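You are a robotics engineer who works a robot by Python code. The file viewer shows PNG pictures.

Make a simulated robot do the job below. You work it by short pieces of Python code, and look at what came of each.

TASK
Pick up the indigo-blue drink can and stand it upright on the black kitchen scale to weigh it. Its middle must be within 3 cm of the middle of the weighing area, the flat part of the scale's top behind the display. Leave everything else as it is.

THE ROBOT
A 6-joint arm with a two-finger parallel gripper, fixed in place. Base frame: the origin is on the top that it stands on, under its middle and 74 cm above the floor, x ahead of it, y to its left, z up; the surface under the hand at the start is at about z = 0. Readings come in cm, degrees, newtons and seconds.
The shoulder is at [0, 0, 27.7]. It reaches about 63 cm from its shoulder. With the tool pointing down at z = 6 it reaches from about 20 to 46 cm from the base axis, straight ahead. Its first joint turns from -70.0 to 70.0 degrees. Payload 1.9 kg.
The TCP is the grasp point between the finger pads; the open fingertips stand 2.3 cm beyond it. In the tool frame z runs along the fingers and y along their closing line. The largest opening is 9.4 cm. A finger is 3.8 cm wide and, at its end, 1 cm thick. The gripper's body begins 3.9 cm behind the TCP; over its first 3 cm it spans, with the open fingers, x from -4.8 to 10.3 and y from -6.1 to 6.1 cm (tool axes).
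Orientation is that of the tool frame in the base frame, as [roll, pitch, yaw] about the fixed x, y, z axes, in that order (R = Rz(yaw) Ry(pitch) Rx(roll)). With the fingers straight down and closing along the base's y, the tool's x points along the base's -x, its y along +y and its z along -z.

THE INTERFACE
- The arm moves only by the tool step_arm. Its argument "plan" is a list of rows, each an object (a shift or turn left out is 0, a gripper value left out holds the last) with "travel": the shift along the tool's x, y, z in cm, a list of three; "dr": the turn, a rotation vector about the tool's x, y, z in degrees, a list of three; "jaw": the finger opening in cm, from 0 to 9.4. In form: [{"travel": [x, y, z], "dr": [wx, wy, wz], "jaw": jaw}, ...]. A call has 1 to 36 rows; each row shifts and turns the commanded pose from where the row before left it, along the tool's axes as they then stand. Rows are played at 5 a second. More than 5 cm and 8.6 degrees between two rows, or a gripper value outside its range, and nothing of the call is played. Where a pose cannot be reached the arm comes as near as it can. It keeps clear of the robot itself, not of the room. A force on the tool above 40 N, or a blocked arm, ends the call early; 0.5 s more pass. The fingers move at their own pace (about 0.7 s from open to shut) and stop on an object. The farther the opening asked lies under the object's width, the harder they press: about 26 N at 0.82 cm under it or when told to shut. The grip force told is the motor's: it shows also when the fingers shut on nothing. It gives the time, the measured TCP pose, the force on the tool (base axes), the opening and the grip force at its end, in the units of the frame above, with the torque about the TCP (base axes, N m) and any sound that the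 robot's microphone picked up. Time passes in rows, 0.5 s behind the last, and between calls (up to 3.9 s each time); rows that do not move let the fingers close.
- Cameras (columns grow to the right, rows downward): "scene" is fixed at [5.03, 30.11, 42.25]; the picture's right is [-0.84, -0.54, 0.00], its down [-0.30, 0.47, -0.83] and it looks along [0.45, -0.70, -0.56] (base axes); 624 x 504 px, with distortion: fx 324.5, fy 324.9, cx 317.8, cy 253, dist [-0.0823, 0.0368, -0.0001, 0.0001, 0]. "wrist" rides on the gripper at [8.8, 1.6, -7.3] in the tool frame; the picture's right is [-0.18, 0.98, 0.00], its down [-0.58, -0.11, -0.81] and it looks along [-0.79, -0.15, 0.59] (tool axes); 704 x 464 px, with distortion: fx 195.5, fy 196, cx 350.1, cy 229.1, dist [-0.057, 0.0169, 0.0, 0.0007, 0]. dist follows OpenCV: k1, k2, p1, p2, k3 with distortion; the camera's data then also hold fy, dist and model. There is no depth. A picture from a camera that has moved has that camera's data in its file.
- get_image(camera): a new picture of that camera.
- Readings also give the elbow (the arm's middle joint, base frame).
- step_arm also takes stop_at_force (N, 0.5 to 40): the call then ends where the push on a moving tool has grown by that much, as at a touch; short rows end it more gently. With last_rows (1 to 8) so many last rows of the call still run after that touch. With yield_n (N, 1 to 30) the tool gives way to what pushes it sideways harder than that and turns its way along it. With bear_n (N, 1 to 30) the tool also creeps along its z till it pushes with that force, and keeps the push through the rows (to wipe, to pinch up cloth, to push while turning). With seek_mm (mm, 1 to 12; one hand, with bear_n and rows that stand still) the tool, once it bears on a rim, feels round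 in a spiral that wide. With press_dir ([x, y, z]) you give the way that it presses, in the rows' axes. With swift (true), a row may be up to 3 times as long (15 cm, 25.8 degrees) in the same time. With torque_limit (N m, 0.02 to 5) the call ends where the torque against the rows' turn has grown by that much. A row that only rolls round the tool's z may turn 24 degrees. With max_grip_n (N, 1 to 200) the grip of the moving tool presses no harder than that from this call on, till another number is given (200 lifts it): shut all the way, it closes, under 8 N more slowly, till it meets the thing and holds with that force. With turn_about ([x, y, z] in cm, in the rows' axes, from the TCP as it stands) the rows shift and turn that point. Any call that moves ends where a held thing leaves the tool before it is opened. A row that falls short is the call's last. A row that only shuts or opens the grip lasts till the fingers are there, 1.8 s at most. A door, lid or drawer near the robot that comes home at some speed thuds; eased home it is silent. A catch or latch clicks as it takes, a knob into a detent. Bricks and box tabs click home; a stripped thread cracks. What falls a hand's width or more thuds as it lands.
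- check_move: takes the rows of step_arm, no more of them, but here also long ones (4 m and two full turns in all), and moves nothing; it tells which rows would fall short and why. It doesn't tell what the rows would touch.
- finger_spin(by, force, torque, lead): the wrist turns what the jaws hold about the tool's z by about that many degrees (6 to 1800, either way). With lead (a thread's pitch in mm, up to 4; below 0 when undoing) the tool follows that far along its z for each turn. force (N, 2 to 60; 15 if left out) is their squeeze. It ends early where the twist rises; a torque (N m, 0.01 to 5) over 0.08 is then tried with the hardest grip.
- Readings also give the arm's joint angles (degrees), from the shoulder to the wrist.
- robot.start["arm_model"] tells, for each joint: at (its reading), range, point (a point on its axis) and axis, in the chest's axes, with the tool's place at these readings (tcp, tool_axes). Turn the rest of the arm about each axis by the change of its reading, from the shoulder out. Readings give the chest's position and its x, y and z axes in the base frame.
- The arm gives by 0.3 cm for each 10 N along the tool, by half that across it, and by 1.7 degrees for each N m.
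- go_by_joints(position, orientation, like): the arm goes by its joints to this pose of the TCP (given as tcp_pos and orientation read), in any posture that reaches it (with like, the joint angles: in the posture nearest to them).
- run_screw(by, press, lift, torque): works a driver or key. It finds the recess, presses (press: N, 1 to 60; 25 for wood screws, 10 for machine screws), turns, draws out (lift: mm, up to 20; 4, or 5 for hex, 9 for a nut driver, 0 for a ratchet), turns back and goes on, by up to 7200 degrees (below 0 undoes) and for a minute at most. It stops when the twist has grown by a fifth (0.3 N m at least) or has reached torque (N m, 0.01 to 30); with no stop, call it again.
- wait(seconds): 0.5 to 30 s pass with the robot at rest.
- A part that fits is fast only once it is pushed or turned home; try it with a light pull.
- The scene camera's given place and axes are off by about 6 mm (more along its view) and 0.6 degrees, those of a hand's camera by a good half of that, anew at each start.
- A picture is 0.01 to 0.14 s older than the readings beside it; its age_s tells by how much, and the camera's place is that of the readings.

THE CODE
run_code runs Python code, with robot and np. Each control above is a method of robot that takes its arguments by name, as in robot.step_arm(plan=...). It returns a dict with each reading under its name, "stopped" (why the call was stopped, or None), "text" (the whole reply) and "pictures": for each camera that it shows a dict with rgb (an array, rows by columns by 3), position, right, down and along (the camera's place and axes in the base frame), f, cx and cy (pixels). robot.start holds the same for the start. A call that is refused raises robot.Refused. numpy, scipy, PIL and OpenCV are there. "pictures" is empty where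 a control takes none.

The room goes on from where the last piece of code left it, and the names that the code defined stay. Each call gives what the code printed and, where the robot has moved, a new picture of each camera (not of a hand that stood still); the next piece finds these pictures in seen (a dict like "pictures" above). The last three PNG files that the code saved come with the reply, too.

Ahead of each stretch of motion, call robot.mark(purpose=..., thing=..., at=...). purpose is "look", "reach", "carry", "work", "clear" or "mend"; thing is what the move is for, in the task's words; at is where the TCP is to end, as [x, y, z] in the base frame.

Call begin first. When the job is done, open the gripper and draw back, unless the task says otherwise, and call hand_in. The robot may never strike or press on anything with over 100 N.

Request:
begin()

```text
The code runs in /workdir/runs/start0.
time_s: 0.0
tcp_pos: [26.4, 12.17, 23.36]
orientation: [179.9, 0.1, -180.0]
ft_force: [0.4, 0.1, 0.7]
torque: [0.0, 0.03, 0.02]
finger_gap: 9.4
grasp_force: 0.2
joint angles: [-24.6, 21.7, 0.0, 107.0, -16.0, 60.0, 8.4]
elbow: [10.68, 5.01, 50.98]
chest position: [0.04, 0.0, 27.77]
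chest axes: [[1.0, 0.0, 0.0], [0.0, 1.0, 0.0], [0.0, 0.0, 1.0]]
at 0 s; pictures: scene, wrist
```

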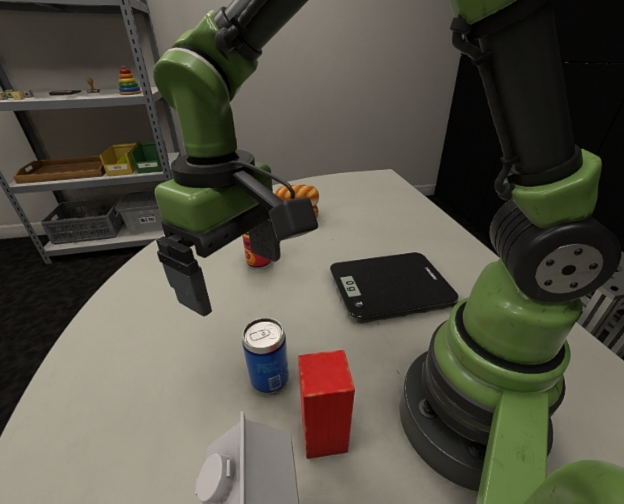

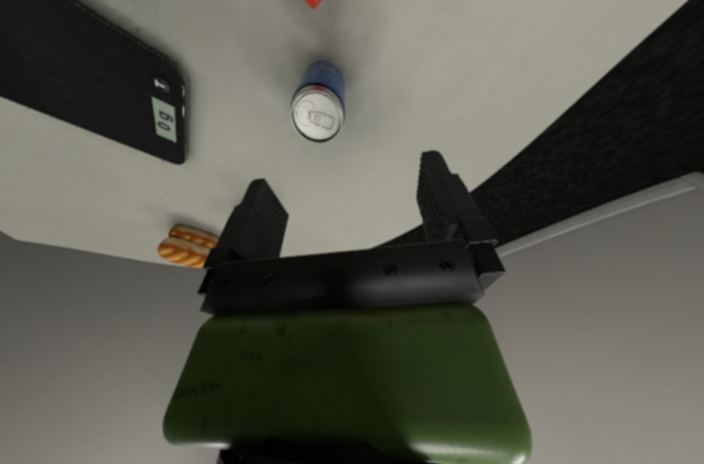

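```python
import cv2, pprint
from PIL import Image
S=robot.start
for k,v in S.items():
    if k!='pictures': print(k, v)
for c,p in S['pictures'].items():
    print(c,{k:v for k,v in p.items() if k!='rgb'})
def crop(p,box,s,name):
    im=Image.fromarray(p['rgb']).crop(box); im=im.resize((im.width*s,im.height*s),Image.BICUBIC); im.save(name)
P0=S['pictures']
crop(P0['scene'],(0,0,624,504),2,'a.png')
crop(P0['scene'],(220,230,480,470),5,'b.png')
crop(P0['wrist'],(0,0,400,200),4,'c.png')
```

```text
stopped None
text time_s: 0.0
tcp_pos: [26.4, 12.17, 23.36]
orientation: [179.9, 0.1, -180.0]
ft_force: [0.4, 0.1, 0.7]
torque: [0.0, 0.03, 0.02]
finger_gap: 9.4
grasp_force: 0.2
joint angles: [-24.6, 21.7, 0.0, 107.0, -16.0, 60.0, 8.4]
elbow: [10.68, 5.01, 50.98]
chest position: [0.04, 0.0, 27.77]
chest axes: [[1.0, 0.0, 0.0], [0.0, 1.0, 0.0], [0.0, 0.0, 1.0]]
time_s 0.0
tcp_pos [26.4, 12.17, 23.36]
orientation [179.9, 0.1, -180.0]
ft_force [0.4, 0.1, 0.7]
torque [0.0, 0.03, 0.02]
finger_gap 9.4
grasp_force 0.2
joint angles [-24.6, 21.7, 0.0, 107.0, -16.0, 60.0, 8.4]
elbow [10.68, 5.01, 50.98]
chest position [0.04, 0.0, 27.77]
chest axes [[1.0, 0.0, 0.0], [0.0, 1.0, 0.0], [0.0, 0.0, 1.0]]
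arm_model {'at': [-24.57, 21.66, 0.0, 107.01, -16.02, 59.99, 8.37], 'range': [[-68.0, 68.0], [-84.0, 118.0], [0.0, 0.0], [2.0, 147.0], [-164.0, 164.0], [-164.0, 164.0], [-172.0, 172.0]], 'point': [[0.0, 0.0, -10.7], [0.0, 0.0, 0.0], [2.59, 1.19, 7.18], [10.7, 4.89, 23.04], [16.69, 7.63, 20.9], [26.46, 12.1, 12.3], [26.46, 12.11, 6.3]], 'axis': [[0.0, 0.0, -1.0], [-0.4159, 0.9094, 0.0], [0.0, 0.0, 0.0], [-0.4159, 0.9094, 0.0], [0.7101, 0.3247, -0.6247], [-0.1267, 0.8572, -0.4991], [0.0, 0.0013, -1.0]], 'slides': [False, False, False, False, False, False, False], 'tcp': [26.46, 12.12, -4.4], 'tool_axes': [[-1.0, -0.0007, 0.0], [-0.0007, 1.0, 0.0013], [0.0, 0.0013, -1.0]]}
scene {'position': array([ 5.03, 30.11, 42.25]), 'right': array([-0.8432, -0.5377,  0.    ]), 'down': array([-0.2989,  0.4688, -0.8312]), 'along': array([ 0.4469, -0.7008, -0.556 ]), 'f': 324.5, 'cx': 317.8, 'cy': 253.0, 'fy': 324.9, 'dist': array([-0.0823,  0.0368, -0.0001,  0.0001,  0.    ]), 'model': 'radial', 'age_s': 0.026}
wrist {'position': array([17.8 , 13.67, 30.51]), 'right': array([1.835e-01, 9.830e-01, 9.000e-04]), 'down': array([ 0.5799, -0.109 ,  0.8074]), 'along': array([ 0.7937, -0.1476, -0.59  ]), 'f': 195.5, 'cx': 350.1, 'cy': 229.1, 'fy': 196.0, 'dist': array([-0.057 ,  0.0169,  0.    ,  0.0007,  0.    ]), 'model': 'radial', 'age_s': 0.032}
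at 0 s; pictures: a.png, b.png, c.png
```

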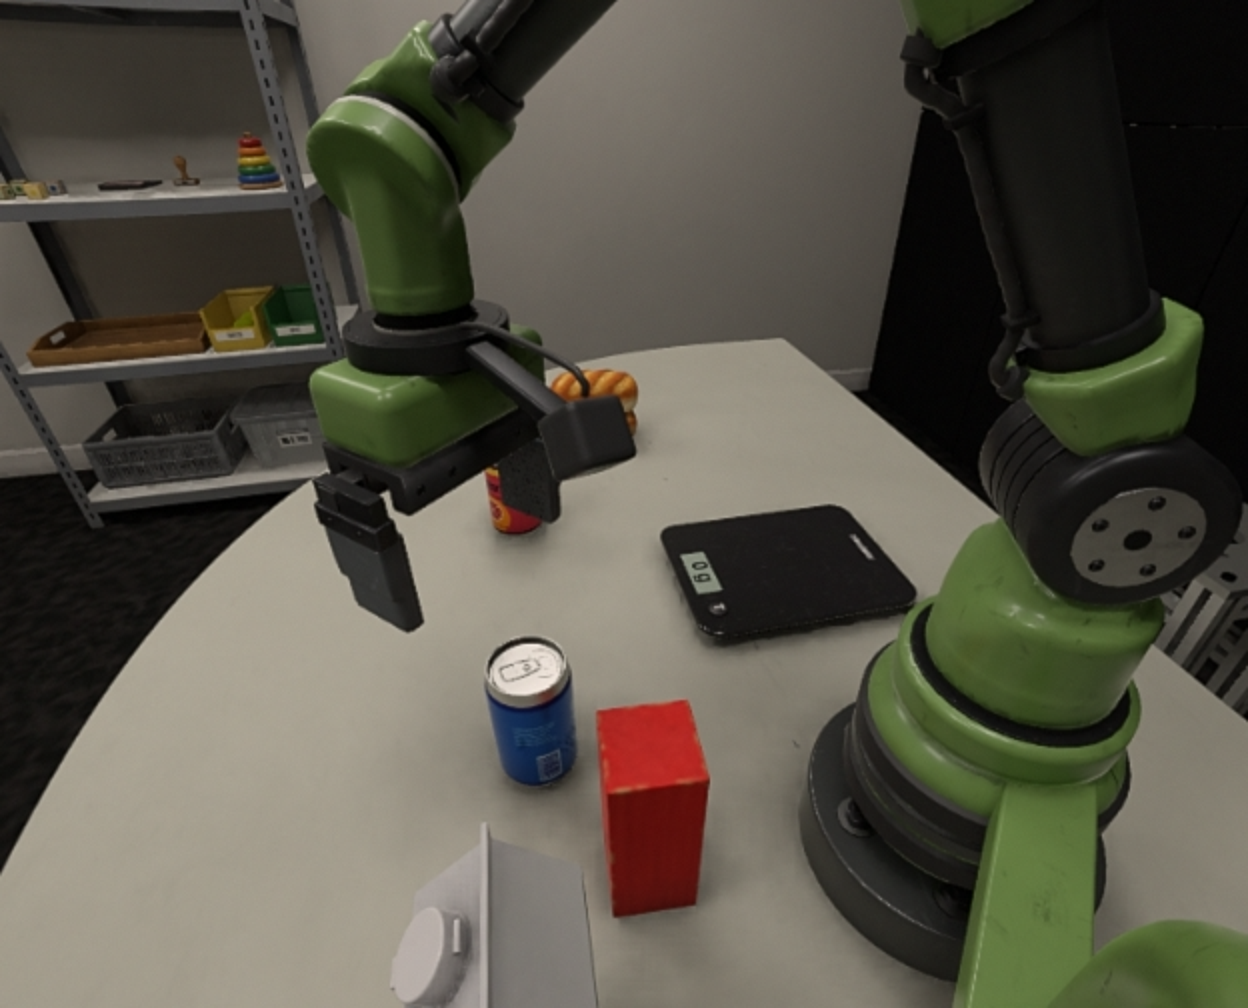

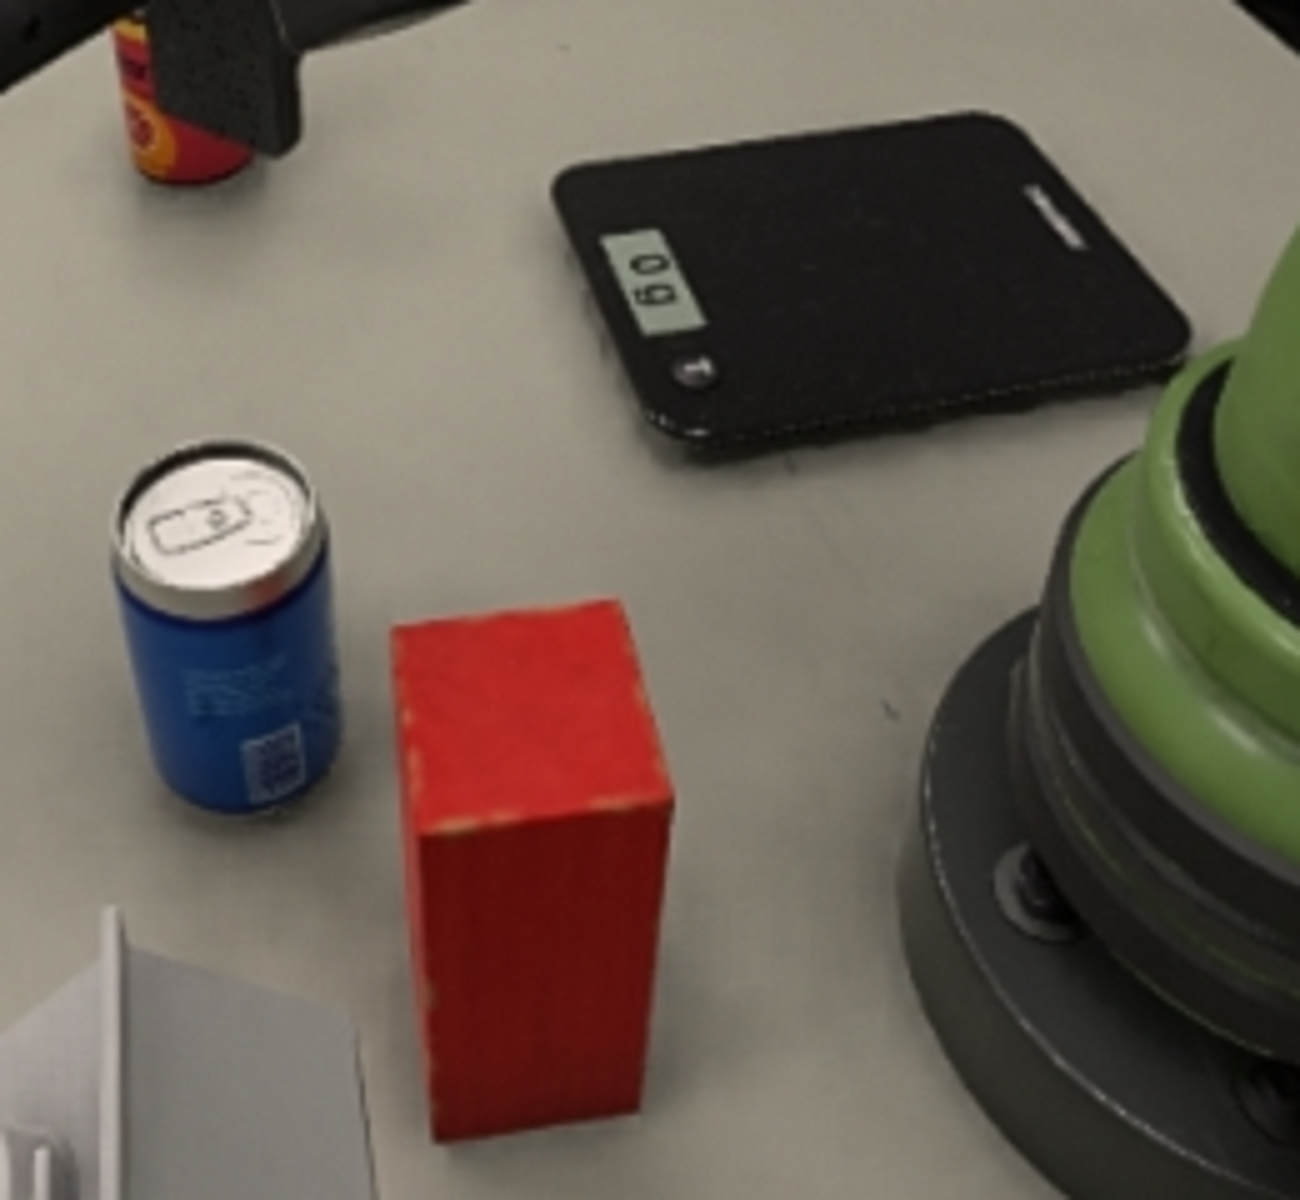

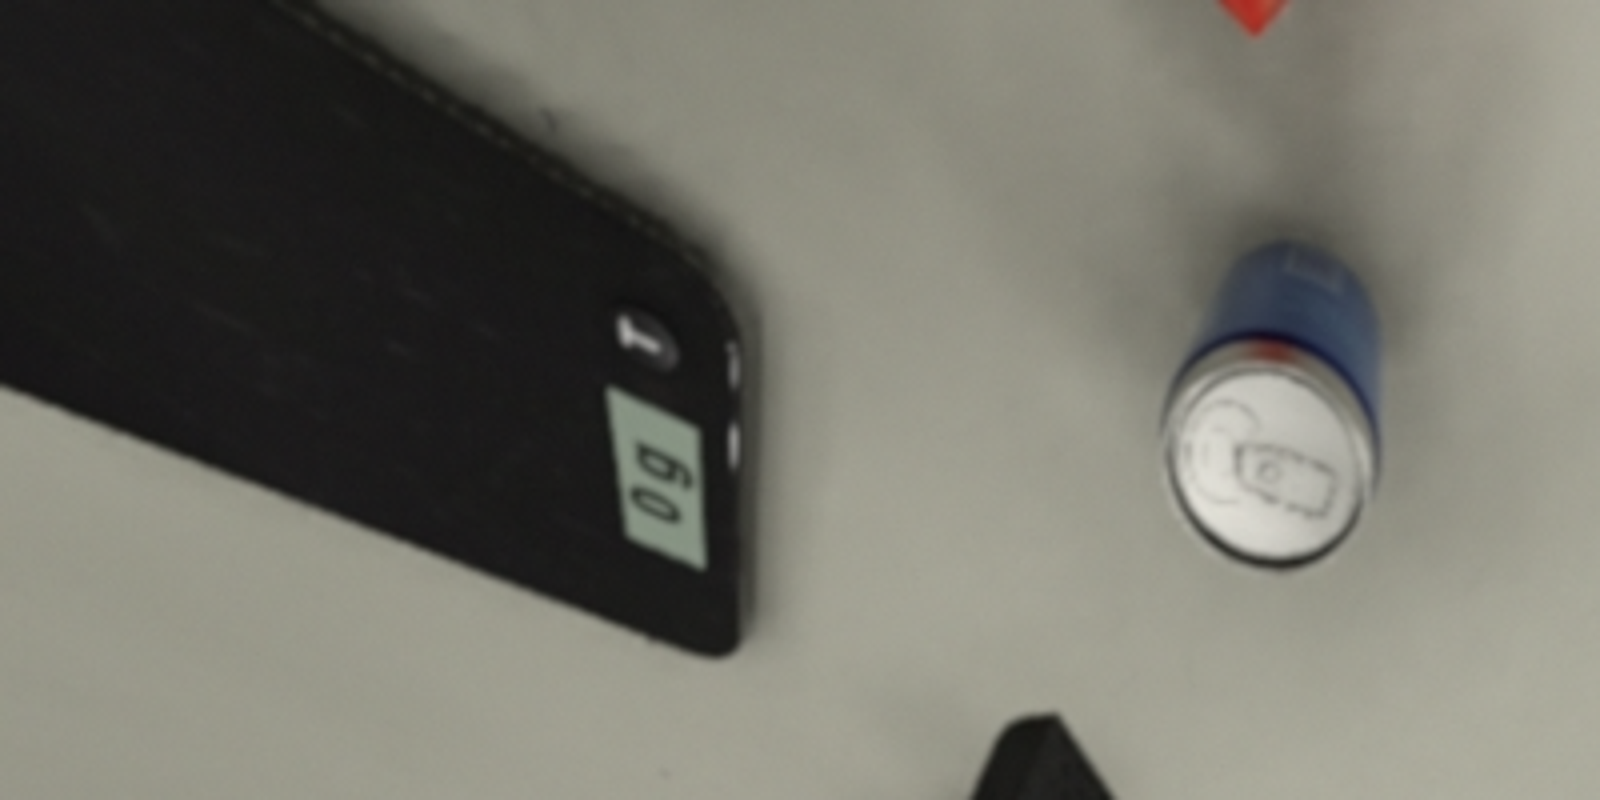

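```python
def K(p): return np.array([[p['f'],0,p['cx']],[0,p['fy'],p['cy']],[0,0,1]])
def Rc(p): return np.array([p['right'],p['down'],p['along']]).T
def ray(p,uv):
    n=cv2.undistortPointsIter(np.array([[uv]],float),K(p),np.array(p['dist']),None,None,(3,100,1e-9))[0,0]
    d=Rc(p)@np.array([n[0],n[1],1]); return np.array(p['position']),d/np.linalg.norm(d)
def onz(p,uv,z):
    o,d=ray(p,uv); return o+d*(z-o[2])/d[2]
def proj(p,X):
    X=np.atleast_2d(np.array(X,float)); Y=(X-p['position'])@Rc(p)
    return cv2.projectPoints(Y,np.zeros(3),np.zeros(3),K(p),np.array(p['dist']))[0][:,0]
def tri(*obs):
    A=np.zeros((3,3));b=np.zeros(3);rs=[]
    for p,uv in obs:
        o,d=ray(p,uv);M=np.eye(3)-np.outer(d,d);A+=M;b+=M@o;rs.append((o,M))
    X=np.linalg.solve(A,b);return X.round(2),[round(float(np.linalg.norm(M@(X-o))),2) for o,M in rs]
sc,wr=P0['scene'],P0['wrist']
b=lambda x,y:(220+x/5-.5,230+y/5-.5)
c=lambda x,y:(x/4-.5,y/4-.5)
print('can top',tri((sc,b(215,515)),(wr,c(1272,468))))
print('button',tri((sc,b(694,368)),(wr,c(645,338))))
for s_,w_ in [((601,236),(706,570)),((660,229),(628,538)),((706,323),(607,386)),((643,334),(699,428))]:
    print('disp',tri((sc,b(*s_)),(wr,c(*w_))))
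for z in (1.5,2,2.5):
  print(z,[onz(sc,b(*q),z).round(1) for q in [(540,168),(1000,105),(1210,350),(675,447)]])
print('box bottom',[onz(sc,b(*q),0).round(1) for q in [(435,1142),(640,1110)]])
for z in (10,11,12,13,14):
  print(z,[onz(sc,b(*q),z).round(1) for q in [(420,833),(674,798),(620,600),(392,628)]])
print('red can',onz(sc,b(190,160),0))
print('can bottom near',onz(sc,b(255,815),0), onz(wr,c(1295,240),0))
for z in (15,19,22): print('carton',z,onz(sc,b(112,908),z),onz(sc,(243,503),z))
```

```text
can top (array([26.32,  9.15, 10.25]), [0.52, 0.52])
button (array([21.15, -8.4 ,  4.78]), [0.33, 0.33])
disp (array([ 26.91, -12.02,   5.64]), [0.28, 0.28])
disp (array([ 25.56, -14.11,   5.18]), [0.27, 0.27])
disp (array([ 21.89, -10.72,   4.74]), [0.29, 0.29])
disp (array([23.33, -8.79,  4.99]), [0.33, 0.33])
1.5 [array([ 33.9, -19.1,   1.5]), array([ 18.6, -34.7,   1.5]), array([  6.5, -22.5,   1.5]), array([21.3, -7.3,  1.5])]
2 [array([ 33.6, -18.5,   2. ]), array([ 18.4, -33.9,   2. ]), array([  6.4, -21.9,   2. ]), array([21.1, -6.9,  2. ])]
2.5 [array([ 33.2, -17.9,   2.5]), array([ 18.3, -33.1,   2.5]), array([  6.4, -21.2,   2.5]), array([20.9, -6.4,  2.5])]
box bottom [array([15.9, 15.6,  0. ]), array([12.1, 12.2,  0. ])]
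10 [array([17.2, 13.9, 10. ]), array([13. , 10.1, 10. ]), array([16.7,  5.9, 10. ]), array([20.9,  9.7, 10. ])]
11 [array([16.9, 14.4, 11. ]), array([12.7, 10.8, 11. ]), array([16.3,  6.7, 11. ]), array([20.5, 10.3, 11. ])]
12 [array([16.5, 14.9, 12. ]), array([12.5, 11.4, 12. ]), array([15.9,  7.4, 12. ]), array([20. , 10.9, 12. ])]
13 [array([16.1, 15.4, 13. ]), array([12.2, 12. , 13. ]), array([15.6,  8.2, 13. ]), array([19.5, 11.6, 13. ])]
14 [array([15.7, 15.9, 14. ]), array([12. , 12.6, 14. ]), array([15.2,  8.9, 14. ]), array([19. , 12.2, 14. ])]
red can [ 48.62481446 -12.90587791   0.        ]
can bottom near [25.32962385 10.95119939  0.        ] [23.53362001  9.25169939  0.        ]
carton 15 [19.0791076 20.5820834 15.       ] [14.16804559 25.74037023 15.        ]
carton 19 [17.01685327 21.98067666 19.        ] [12.8266811  26.38178377 19.        ]
carton 22 [15.47016253 23.02962161 22.        ] [11.82065773 26.86284393 22.        ]
at 0 s; pictures: none, as the robot has not moved
```

```python
def avg(cam,n=6):
    ps=[robot.get_image(camera=cam)['pictures'][cam] for _ in range(n)]
    p=dict(ps[-1]); p['rgb']=np.mean([q['rgb'].astype(float) for q in ps],0).round().astype(np.uint8); return p
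sc=avg('scene'); wr=avg('wrist')
def cropg(p,box,s,name,g=1.0):
    a=(255*(p['rgb']/255.)**g).astype(np.uint8)
    im=Image.fromarray(a).crop(box); im=im.resize((im.width*s,im.height*s),Image.BICUBIC); im.save(name)
cropg(sc,(320,235,470,345),10,'a.png',0.55)
cropg(sc,(140,190,320,400),6,'b.png',0.6)
cropg(wr,(130,0,520,300),4,'c.png',0.6)
```

```text
at 0 s; pictures: a.png, b.png, c.png
```

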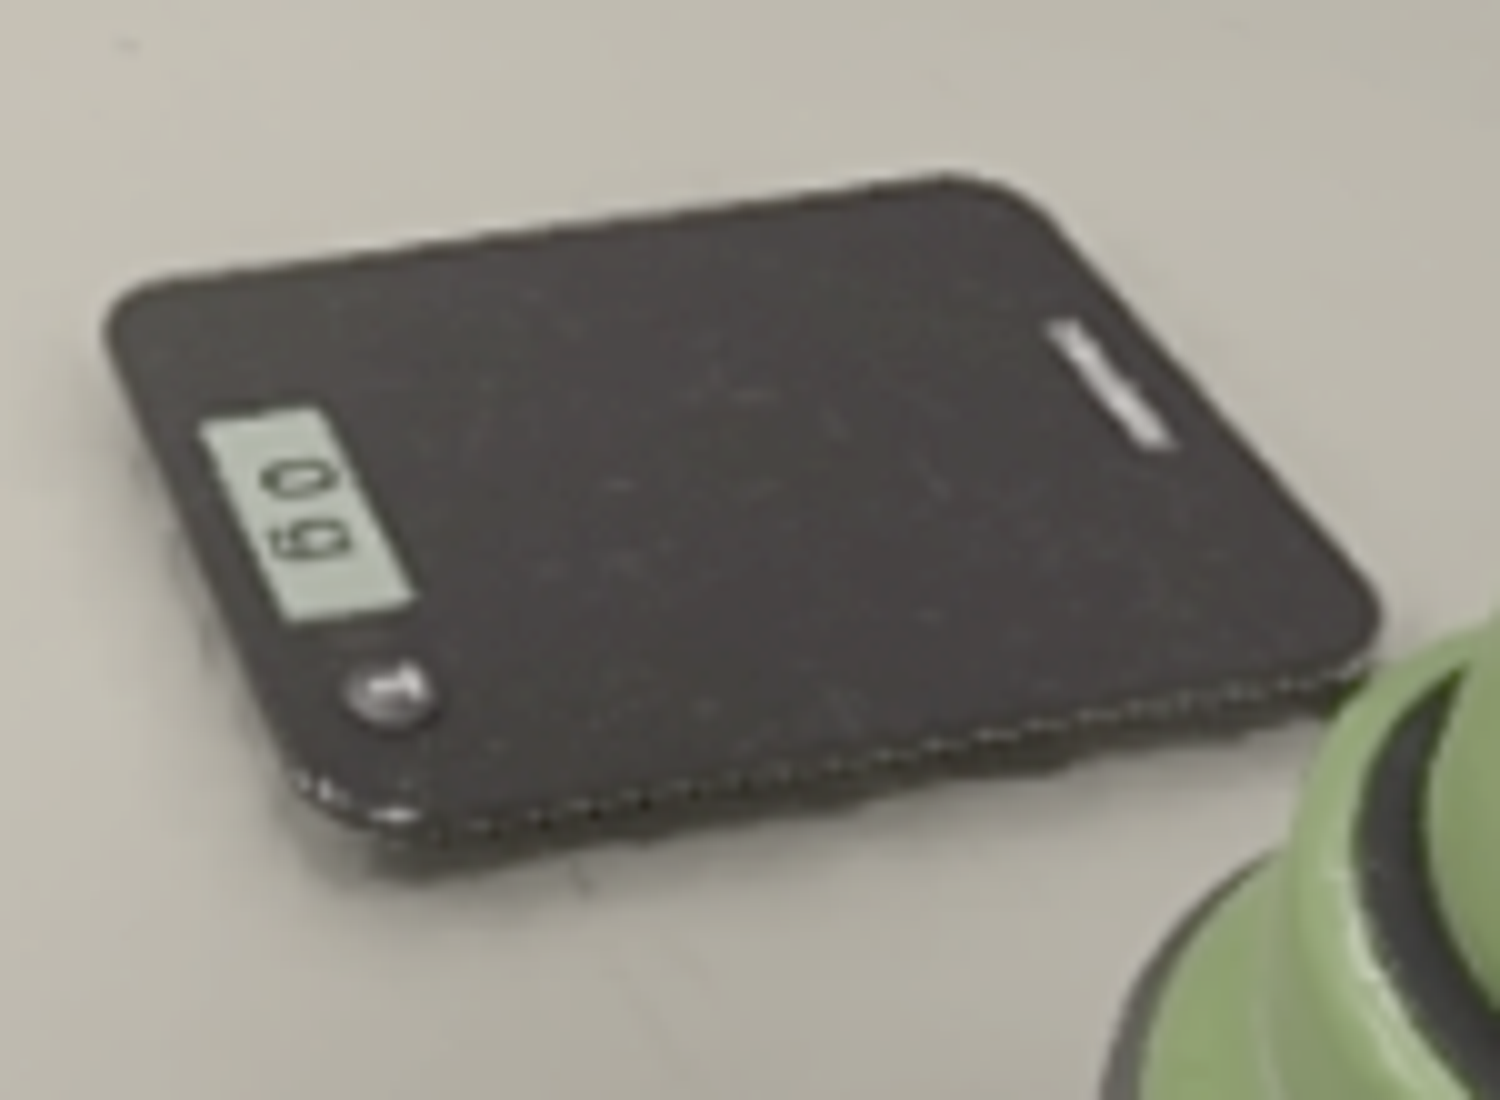

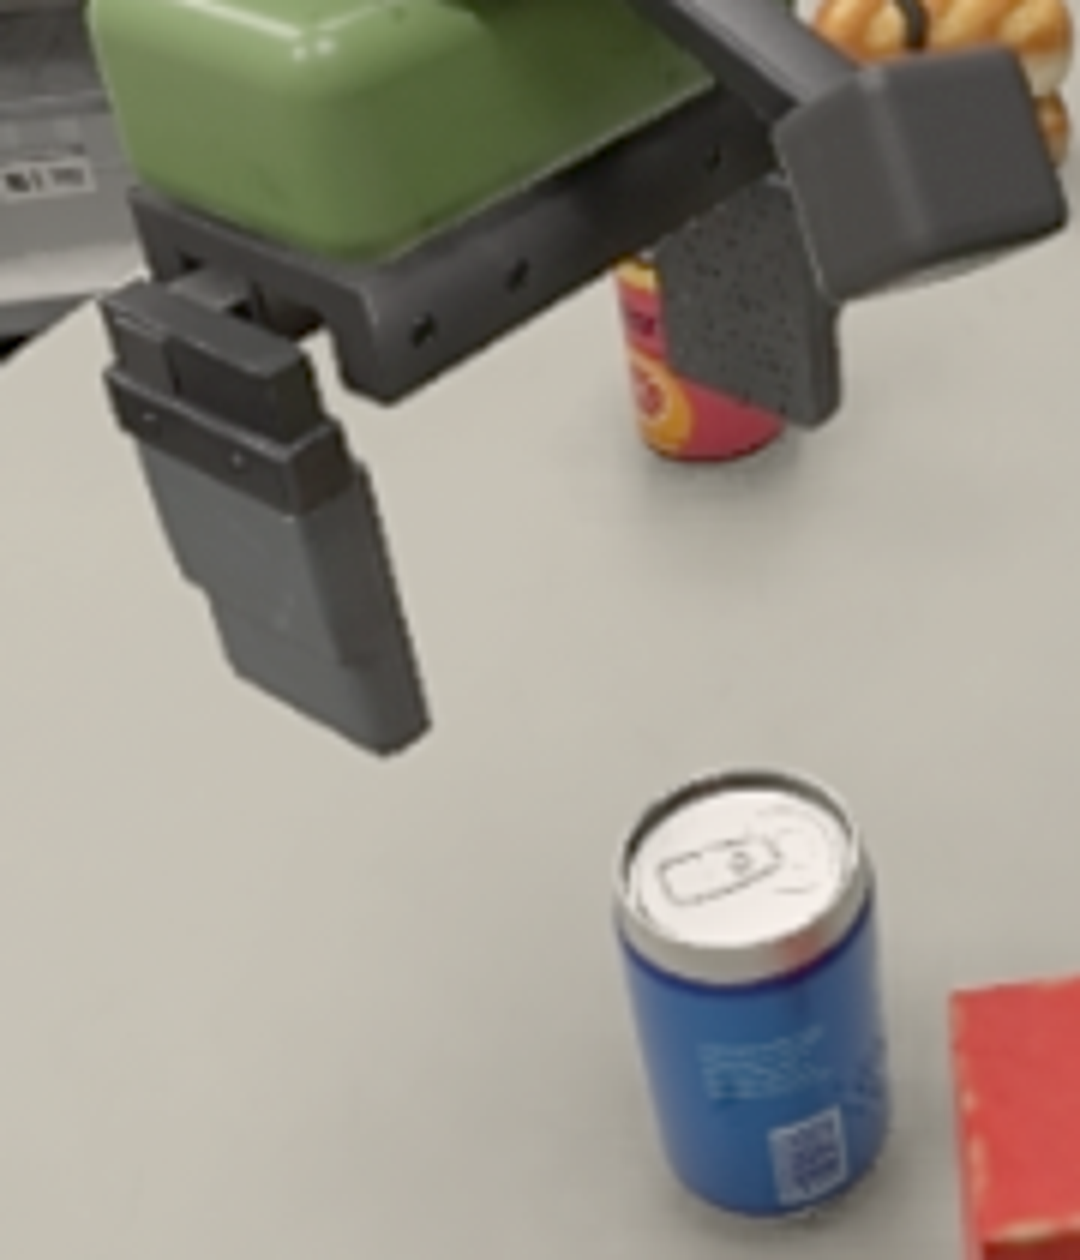

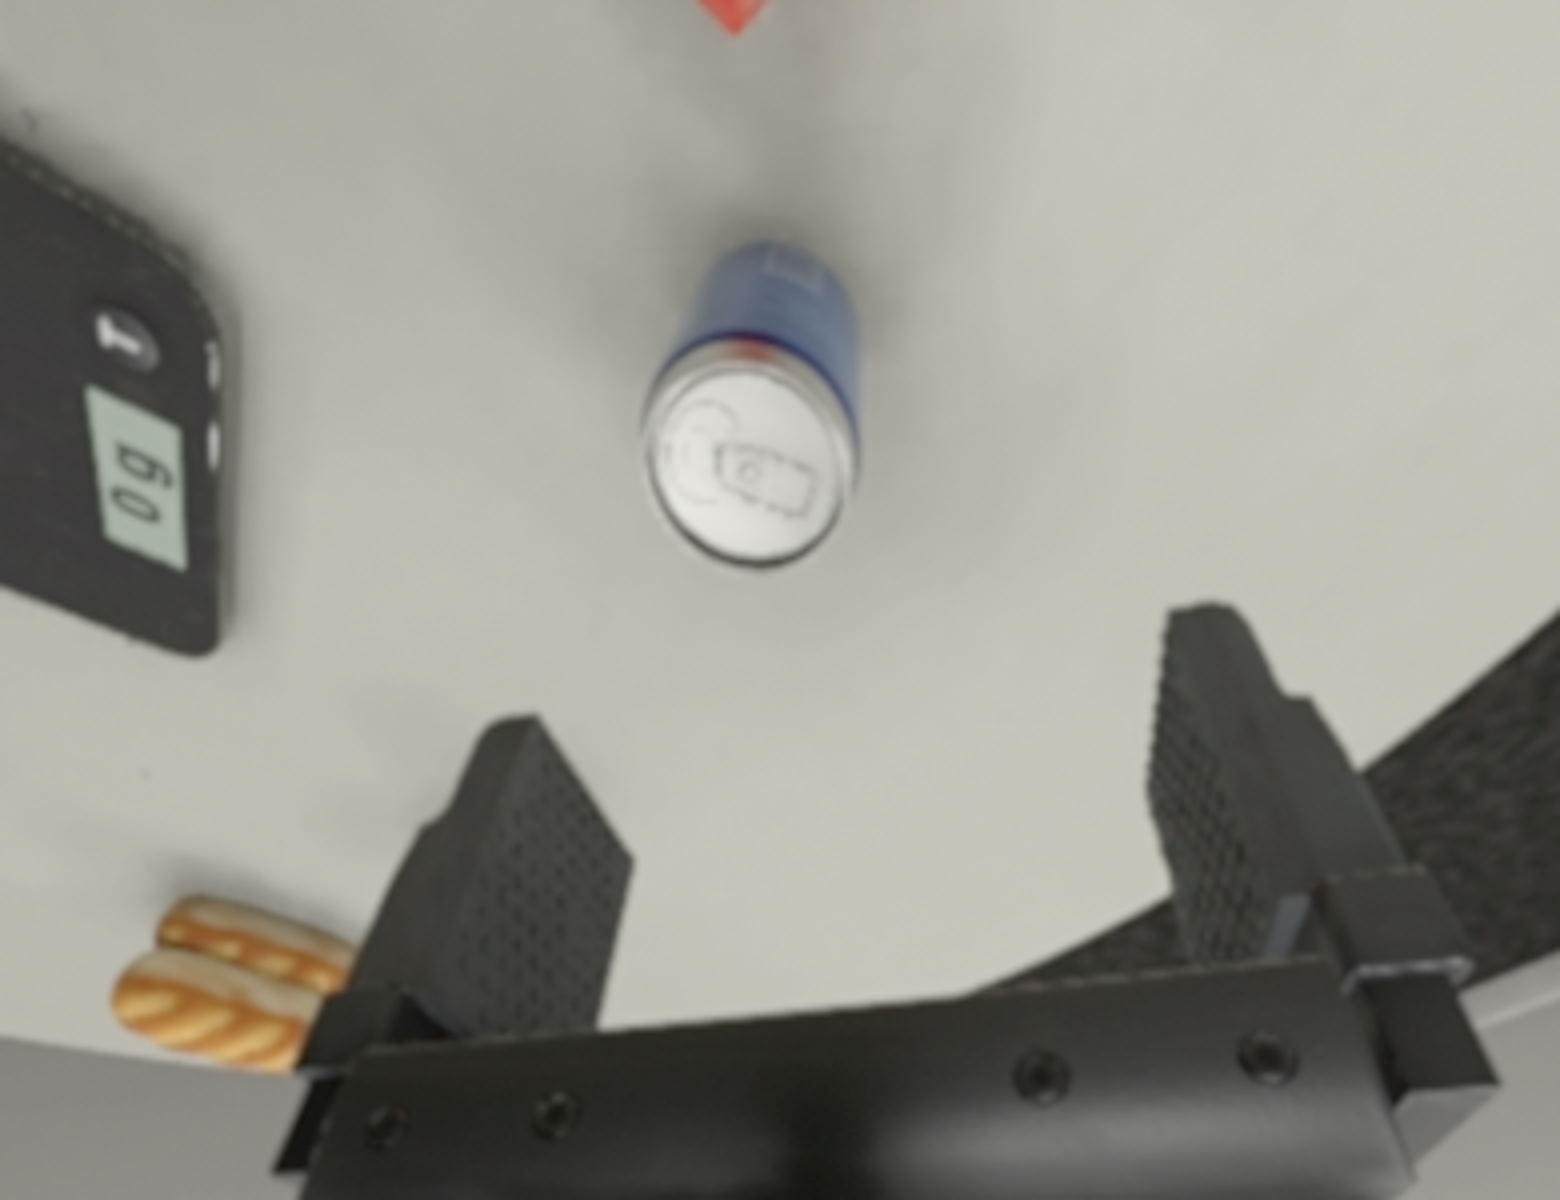

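```python
from scipy.optimize import least_squares
from scipy.spatial.transform import Rotation as Rot
A=lambda x,y:(320+x/10-.5,235+y/10-.5)
B=lambda x,y:(140+x/6-.5,190+y/6-.5)
C=lambda x,y:(130+x/4-.5,y/4-.5)
def adj(p,v):
    q=dict(p);R0=Rc(p);R=R0@Rot.from_rotvec(np.radians(v[3:6])).as_matrix()
    q['position']=np.array(p['position'])+R0@v[:3];q['right'],q['down'],q['along']=R.T;return q
def Rt(r): return Rot.from_euler('xyz',r['orientation'],degrees=True).as_matrix()
T0=np.array(S['tcp_pos']);R0=Rt(S)
tw=lambda v:T0+R0@np.array(v)
print('fingers wrist',proj(wr,[tw([1.9,4.7,2.3]),tw([1.9,-4.7,2.3]),tw([-1.9,-4.7,2.3]),tw([-1.9,4.7,2.3])]),C(1168,610),C(537,714),C(634,860),C(1147,795))
print('fingers scene',proj(sc,[tw([1.9,4.7,2.3]),tw([1.9,-4.7,2.3]),tw([-1.9,-4.7,2.3])]),B(432,725),B(812,428),B(668,362))
print('marks',tri((sc,A(582,878)),(wr,C(28,120))),tri((sc,A(127,44)),(wr,C(145,773))))
pairs=[(A(582,878),C(28,120),'t'),(A(127,44),C(145,773),'t'),
 (A(198,424),C(186,572),'s'),(A(317,406),C(106,538),'s'),(A(417,598),C(86,385),'s'),(A(287,622),C(180,428),'s'),
 (B(740,861),C(750,471),'f'),(B(424,328),C(1267,1058),'f'),(B(516,273),C(1041,1076),'f'),(B(712,158),C(555,1114),'f'),(b(392,628),C(735,38),'f')]
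X0=[tri((sc,a_),(wr,w_)) for a_,w_,_ in pairs]
for x in X0: print(x)
rim_s=[B(*q) for q in [(745,769),(670,792),(620,860),(640,925),(720,950),(800,928),(860,850),(830,795)]]
rim_w=[C(*q) for q in [(745,360),(670,392),(646,460),(685,540),(760,572),(830,535),(851,475),(820,398)]]
bot_s=[B(*q) for q in [(700,1198),(765,1217),(830,1200)]]
bot_w=[C(*q) for q in [(735,252),(775,240),(815,254)]]
side_s=[B(*q) for q in [(620,950),(645,1070),(877,900),(886,1040)]]
side_w=[C(*q) for q in [(680,340),(860,400),(645,410)]]
def res(x):
    s_=adj(sc,x[:6]);w_=adj(wr,x[6:12]);zs=x[12];cx,cy,h,rr,rb=x[13:18];X=x[18:].reshape(-1,3)
    r=list(x[:6]/[.4,.4,.6,.4,.4,.4])+list(x[6:12]/[.22,.22,.35,.22,.22,.22])
    for (a_,u_,k),P in zip(pairs,X):
        r+=list((proj(s_,P)[0]-a_)/.5)+list((proj(w_,P)[0]-u_)/.5)
        if k=='t': r.append(P[2]/.1)
        if k=='s': r.append((P[2]-zs)/.03)
    for v,u in [([1.9,4.7,2.3],C(1168,610)),([1.9,-4.7,2.3],C(537,714)),([-1.9,-4.7,2.3],C(634,860)),([-1.9,4.7,2.3],C(1147,795))]: r+=list((proj(w_,tw(v))[0]-u)/1.5)
    for v,u in [([1.9,4.7,2.3],B(432,725)),([1.9,-4.7,2.3],B(812,428)),([-1.9,-4.7,2.3],B(668,362))]: r+=list((proj(s_,tw(v))[0]-u)/1.5)
    for p,L in((s_,rim_s),(w_,rim_w)):
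        for u in L: r.append((np.linalg.norm(onz(p,u,h)[:2]-[cx,cy])-rr)/.1)
    for p,L in((s_,bot_s),(w_,bot_w)):
        for u in L: r.append((np.linalg.norm(onz(p,u,0.6)[:2]-[cx,cy])-rb)/.3)
    for p,L in((s_,side_s),(w_,side_w)):
        for u in L:
            o,d=ray(p,u);n=np.array([-d[1],d[0]]);n/=np.linalg.norm(n);r.append((abs(n@(o[:2]-[cx,cy]))-rb)/.1)
    return np.array(r)
x0=np.r_[np.zeros(12),3,26.3,9.1,10.2,2.6,2.9,np.concatenate([x[0] for x in X0])]
f=least_squares(res,x0,loss='soft_l1');x=f.x
sd=np.sqrt(np.diag(np.linalg.inv(f.jac.T@f.jac)))
print(x[:18].round(2),sd[:18].round(2),x[18:].reshape(-1,3).round(2),f.fun.round(1),sep='\n')
vs,vw=x[:6],x[6:12];s_=adj(sc,vs);w_=adj(wr,vw);zs=x[12]
def line(u,v): 
    a_=onz(s_,A(*u),zs)[:2];b_=onz(s_,A(*v),zs)[:2];return np.cross([*a_,1],[*b_,1])
L=[line((200,276),(900,178)),line((1060,222),(1360,575)),line((1300,684),(480,828)),line((270,730),(115,370))]
cs=np.array([(lambda h:h[:2]/h[2])(np.cross(L[i],L[(i+1)%4])) for i in range(4)])
print(cs,cs.mean(0),[np.linalg.norm(cs[i]-cs[i-1]) for i in range(4)])
for z in (12,13,14):
  print(z,[onz(s_,b(*q),z).round(1) for q in [(420,833),(674,798),(620,600),(392,628)]])
print('box bottom',[onz(s_,b(*q),0).round(1) for q in [(435,1142),(640,1110)]])
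```

```text
fingers wrist [[430.80992899 153.47681518]
 [270.6460056  178.75234364]
 [295.39120379 217.69546283]
 [423.2798691  201.91557231]] (421.5, 152.0) (263.75, 178.0) (288.0, 214.5) (416.25, 198.25)
fingers scene [[217.40620447 313.32128866]
 [279.9192971  263.62292904]
 [254.43550619 253.4144132 ]] (211.5, 310.3333333333333) (274.83333333333337, 260.8333333333333) (250.83333333333331, 249.83333333333334)
marks (array([17.31, -8.5 ,  2.18]), [0.32, 0.32]) (array([ 32.34, -18.08,   8.73]), [0.09, 0.09])
(array([17.31, -8.5 ,  2.18]), [0.32, 0.32])
(array([ 32.34, -18.08,   8.73]), [0.09, 0.09])
(array([ 26.99, -12.07,   5.58]), [0.33, 0.33])
(array([ 25.42, -13.69,   5.58]), [0.3, 0.3])
(array([ 21.9 , -10.97,   4.49]), [0.29, 0.29])
(array([23.4 , -8.99,  4.73]), [0.34, 0.34])
(array([26.5 ,  8.98,  9.89]), [0.49, 0.49])
(array([24.72, 15.83, 27.69]), [0.27, 0.27])
(array([25.05, 13.83, 27.5 ]), [0.24, 0.24])
(array([27.19,  7.26, 26.26]), [0.06, 0.06])
(array([18.93, 11.59, 13.47]), [0.42, 0.42])
[ 3.600e-01  3.900e-01 -9.000e-02  1.200e-01  2.800e-01  2.000e-02
  4.200e-01  1.400e-01 -6.000e-02  3.000e-02  2.300e-01  9.000e-02
  1.480e+00  2.633e+01  9.140e+00  9.950e+00  2.610e+00  2.820e+00]
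[0.2  0.16 0.26 0.23 0.29 0.26 0.08 0.07 0.11 0.2  0.28 0.21 0.38 0.12
 0.1  0.18 0.04 0.05]
[[ 17.32 -10.16  -0.  ]
 [ 38.48 -30.46   0.  ]
 [ 28.68 -16.33   1.48]
 [ 26.88 -18.18   1.48]
 [ 22.51 -13.78   1.48]
 [ 24.22 -11.86   1.48]
 [ 26.25   9.19   9.87]
 [ 23.85  16.03  28.  ]
 [ 23.87  14.29  27.98]
 [ 24.     9.92  27.92]
 [ 18.76  11.69  13.08]]
[ 0.9  1.  -0.1  0.3  0.7  0.1  1.9  0.6 -0.2  0.1  1.   0.4  0.1 -0.1
  0.1 -0.  -0.   0.1  0.1  0.   0.1  0.  -0.1 -0.5  0.1 -0.3 -0.   0.2
 -0.5  0.3 -0.2 -0.  -0.1  0.1 -0.1  0.  -0.   0.4  0.3  0.1  0.2  0.
 -0.  -0.  -0.  -0.   0.   0.1 -0.   0.   0.1  0.4 -0.   0.1  0.2 -0.5
  0.1 -0.1 -0.2  0.  -0.1 -0.   0.2 -0.5 -0.2 -0.7  0.9  1.1 -0.1  1.2
  0.5 -0.4  0.3 -0.  -0.6  0.6  0.4  0.1 -0.3  0.7  0.1 -0.5  0.5 -0.2
  0.2 -0.5 -0.2 -0.3  0.2 -0.6  0.1  0.3 -0.3 -0.2 -0.2 -0.2  0.1  0.1
  0.3  0.1  1.1  0.5 -0.8 -0.5 -0.2]
[[ 17.58694972 -34.74726434]
 [  5.48160396 -22.32075675]
 [ 20.89416783  -6.85571156]
 [ 32.97163059 -18.92855638]] [ 19.23358803 -20.71307226] [np.float64(22.066262186621866), np.float64(17.348126322925467), np.float64(21.833798289606893), np.float64(17.076846562945523)]
12 [array([15.8, 14.9, 12. ]), array([11.9, 11.5, 12. ]), array([15.3,  7.5, 12. ]), array([19.3, 11. , 12. ])]
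13 [array([15.5, 15.4, 13. ]), array([11.6, 12.1, 13. ]), array([14.9,  8.3, 13. ]), array([18.8, 11.6, 13. ])]
14 [array([15.1, 15.9, 14. ]), array([11.4, 12.7, 14. ]), array([14.6,  9. , 14. ]), array([18.3, 12.3, 14. ])]
box bottom [array([15.3, 15.5,  0. ]), array([11.5, 12.2,  0. ])]
at 0 s; pictures: none, as the robot has not moved
```

```python
def Rdown(yaw): return Rot.from_euler('z',yaw,degrees=True).as_matrix()@np.diag([-1.,1,-1])
def rows_from(p0,R0,poses,jaws=None):
    rows=[];p,R=np.array(p0,float),R0
    for i,(q,Q) in enumerate(poses):
        r={'travel':(R.T@(np.array(q)-p)).tolist(),'dr':np.degrees(Rot.from_matrix(R.T@Q).as_rotvec()).tolist()}
        if jaws is not None and jaws[i] is not None: r['jaw']=float(jaws[i])
        rows.append(r);p,R=np.array(q,float),Q
    return rows
def slerp(Ra,Rb,t): return Ra@Rot.from_rotvec(t*Rot.from_matrix(Ra.T@Rb).as_rotvec()).as_matrix()
can=np.array([26.33,9.14]);pre=np.r_[can,14.5]
ts=[.08,.23,.41,.59,.76,.9,.98,1];tz=[.03,.11,.24,.4,.58,.76,.91,1]
poses=[(np.r_[T0[:2]+(can-T0[:2])*t,T0[2]+(pre[2]-T0[2])*u],slerp(R0,Rdown(45),t)) for t,u in zip(ts,tz)]
rows=rows_from(T0,R0,poses)
full=rows_from(T0,R0,poses+[(np.r_[can,7.2],Rdown(45)),(np.r_[can,14],Rdown(45)),([26,-7,15],Rdown(20)),([17.8,-22.2,13],Rdown(-10)),([17.8,-22.2,8],Rdown(-10)),([17.8,-22.2,22],Rdown(-10))])
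ck=robot.check_move(plan=full);print(ck['text'])
```

```text
every row is in reach
at 0 s; pictures: scene, wrist
```

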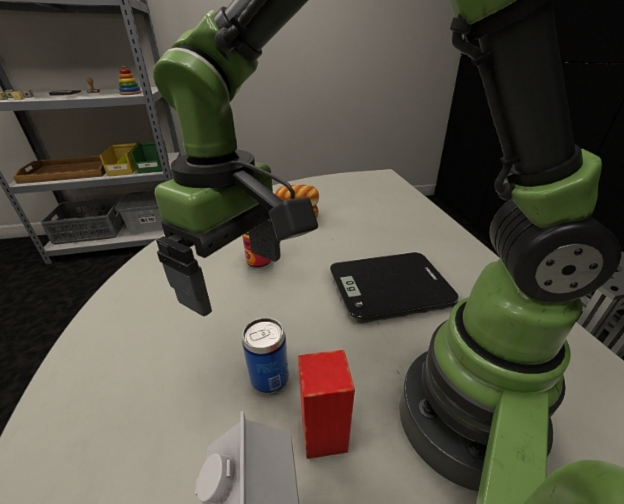

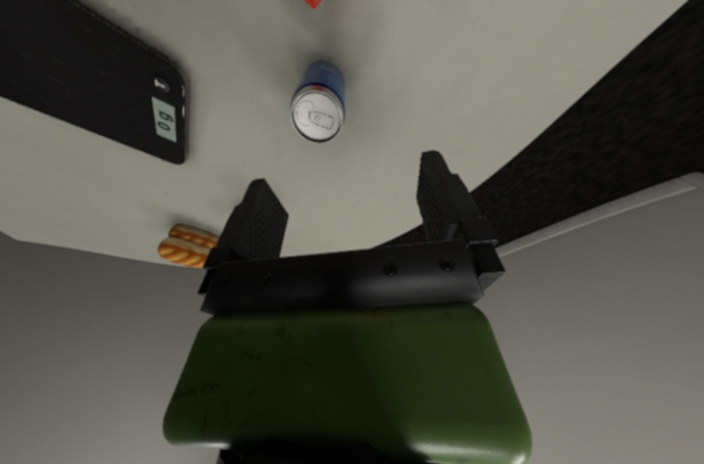

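```python
robot.mark(purpose='reach',thing='indigo-blue drink can',at=[26.33,9.14,7.2])
r=robot.step_arm(plan=rows);print(r['text'])
cp,cR=poses[-1]
def overlay(p,v,circles,box,s,name,g=.7):
    q=adj(p,v);a=(255*(p['rgb']/255.)**g).astype(np.uint8)
    im=np.array(Image.fromarray(a).crop(box).resize(((box[2]-box[0])*s,(box[3]-box[1])*s),Image.BICUBIC))
    th=np.linspace(0,2*np.pi,40)
    for (X,Y,Z,rad) in circles:
        for u in proj(q,np.c_[X+rad*np.cos(th),Y+rad*np.sin(th),Z+0*th]):
            cv2.circle(im,(int((u[0]+.5-box[0])*s),int((u[1]+.5-box[1])*s)),2,(255,0,255),-1)
    Image.fromarray(im).save(name)
cc=[(*can,9.95,2.61),(*can,.5,2.82)]
overlay(r['pictures']['wrist'],vw,cc,(150,0,560,300),3,'a.png')
overlay(r['pictures']['scene'],vs,cc,(140,190,400,460),4,'b.png')
```

```text
time_s: 2.2
tcp_pos: [26.38, 9.01, 14.35]
orientation: [-179.9, -0.1, -135.0]
ft_force: [-0.2, -0.3, -0.1]
torque: [0.01, 0.01, 0.01]
finger_gap: 9.4
grasp_force: 0.0
joint angles: [-19.0, 33.6, 0.0, 118.4, -8.6, 32.6, -34.1]
elbow: [15.38, 5.6, 47.85]
joints allow a turn about the tool's z of: [200.0, -140.0]
chest position: [0.04, 0.0, 27.77]
chest axes: [[1.0, 0.0, 0.0], [0.0, 1.0, 0.0], [0.0, 0.0, 1.0]]
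Traceback (most recent call last):
  File "code6", line 14, in <module>
    overlay(r['pictures']['wrist'],vw,cc,(150,0,560,300),3,'a.png')
            ~~~~~~~~~~~~~^^^^^^^^^
KeyError: 'wrist'
at 2 s; pictures: scene, wrist
```

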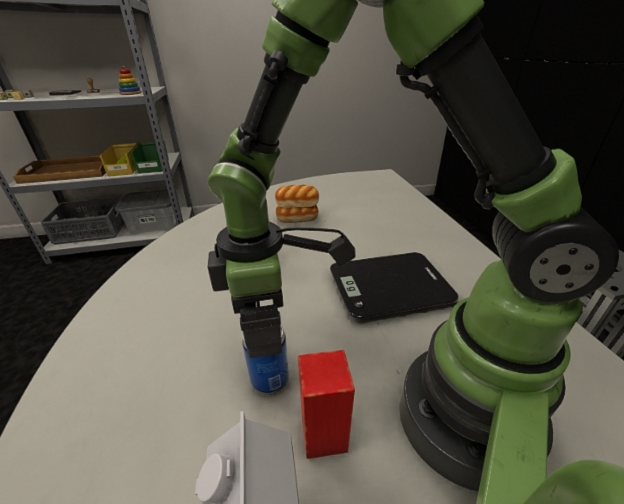

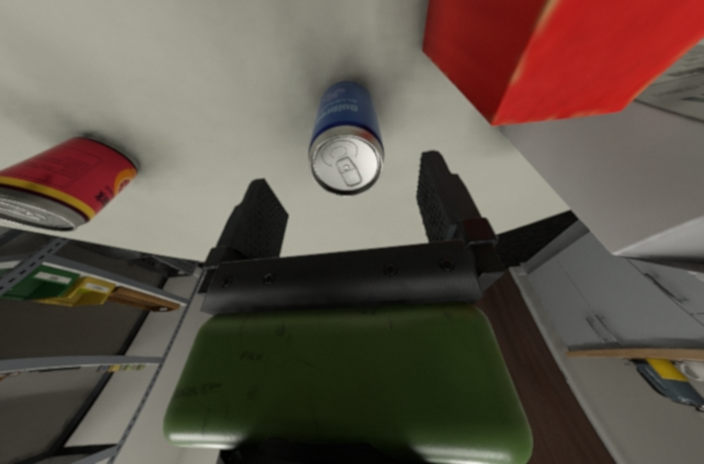

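```python
W1=seen['wrist'];S1=seen['scene']
overlay(W1,vw,cc,(150,0,560,300),3,'a.png')
overlay(S1,vs,cc,(140,190,400,460),4,'b.png')
w1=adj(W1,vw)
print('red can bottom',onz(w1,(115,147),0),onz(s_,b(190,182),0))
print('box corner',tri((w1,(494,125)),(s_,b(420,833))),tri((w1,(494,125)),(s_,b(392,628))))
print('carton',onz(w1,(500,127),0),tri((w1,(616,257)),(s_,(291,432))))
```

```text
red can bottom [ 45.50682544 -12.44443357   0.        ] [ 46.64361021 -11.695076     0.        ]
box corner (array([17.54, 14.08, 10.04]), [0.95, 0.95]) (array([18.61, 11.78, 13.24]), [0.06, 0.06])
carton [17.76039403 24.0244356   0.        ] (array([15.83, 20.32, 16.44]), [2.48, 2.48])
at 2 s; pictures: a.png, b.png
```

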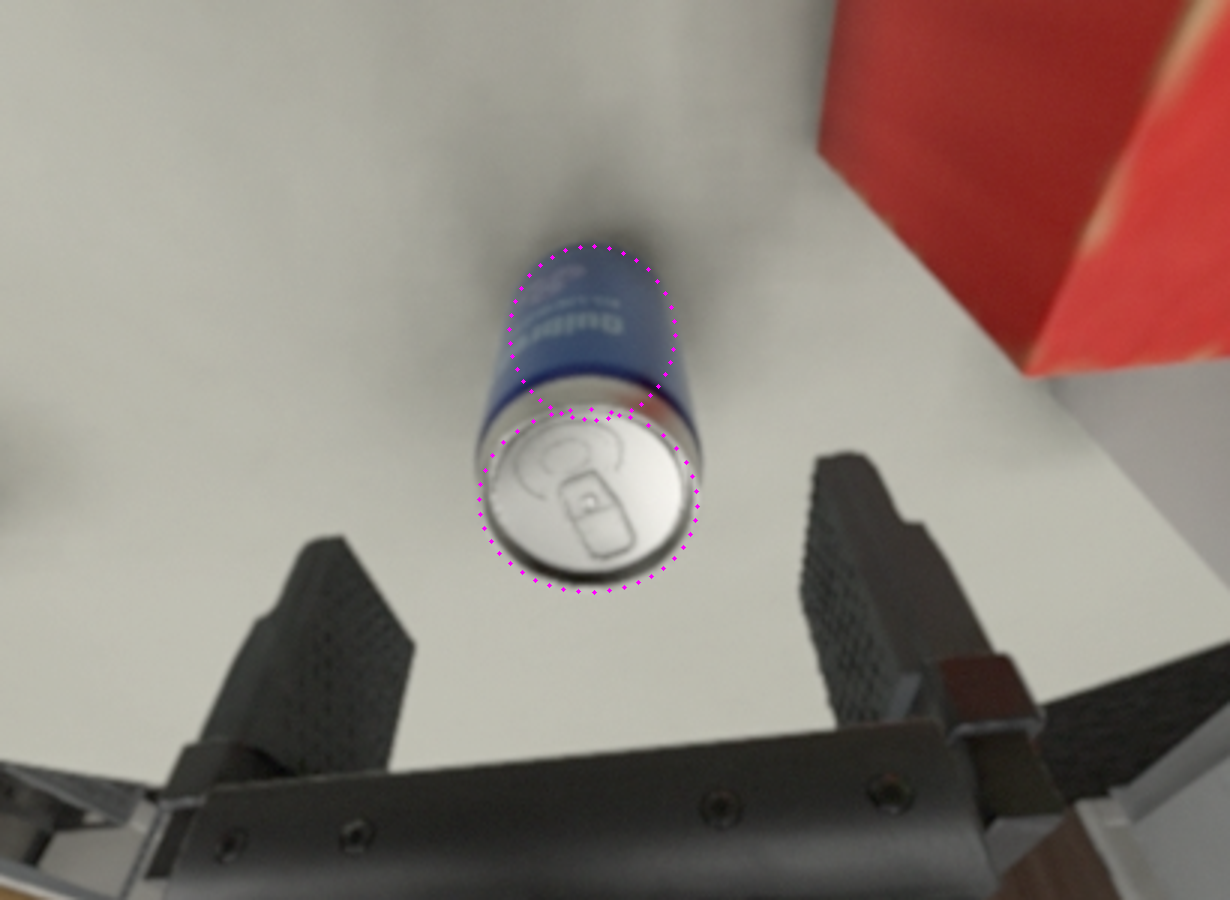

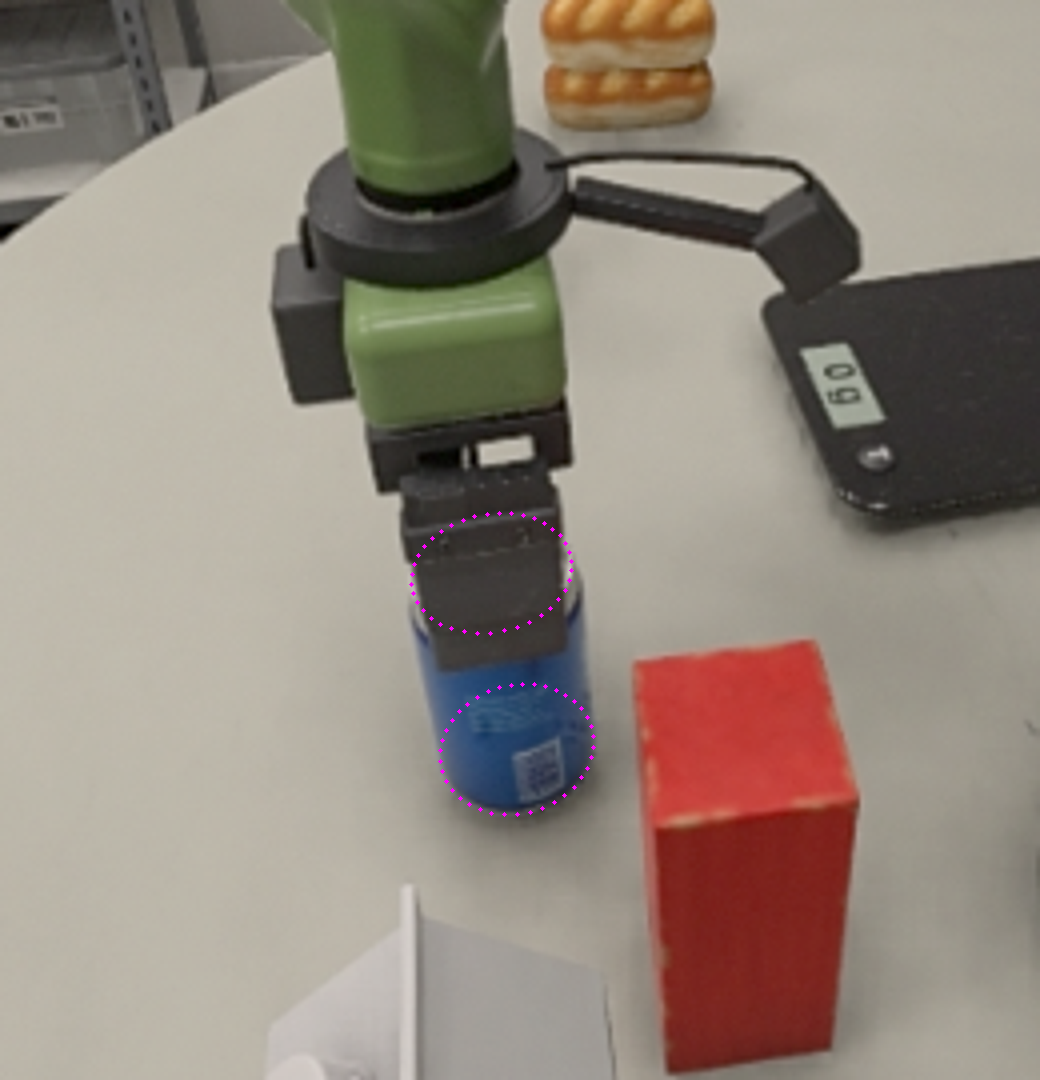

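```python
def go(poses,jaws=None,**kw):
    global cp,cR
    r=robot.step_arm(plan=rows_from(cp,cR,poses,jaws),**kw);print(r['text'])
    if r['stopped']: cp,cR=np.array(r['tcp_pos']),Rt(r)
    else: cp,cR=np.array(poses[-1][0],float),poses[-1][1]
    return r
g=np.array([26.22,9.12,7.25])
robot.mark(purpose='reach',thing='indigo-blue drink can',at=g.tolist())
ps=[(cp+(g-cp)*t,Rdown(45)) for t in (.15,.42,.7,.9,1,1,1,1)]
r=go(ps,[None]*5+[0,0,0],max_grip_n=20)
```

```text
time_s: 5.3
tcp_pos: [26.26, 8.94, 7.04]
orientation: [-179.9, -0.2, -135.1]
ft_force: [0.4, 0.6, -0.1]
mean force: [0.34, -0.17, 0.22]
torque: [0.04, 0.0, -0.05]
finger_gap: 5.75
grasp_force: 18.3
joint angles: [-19.0, 48.4, 0.0, 118.9, -4.3, 14.8, -29.2]
elbow: [19.8, 6.96, 43.12]
joints allow a turn about the tool's z of: [200.0, -140.0]
chest position: [0.04, 0.0, 27.77]
chest axes: [[1.0, 0.0, 0.0], [0.0, 1.0, 0.0], [0.0, 0.0, 1.0]]
at 5 s; pictures: scene, wrist
```

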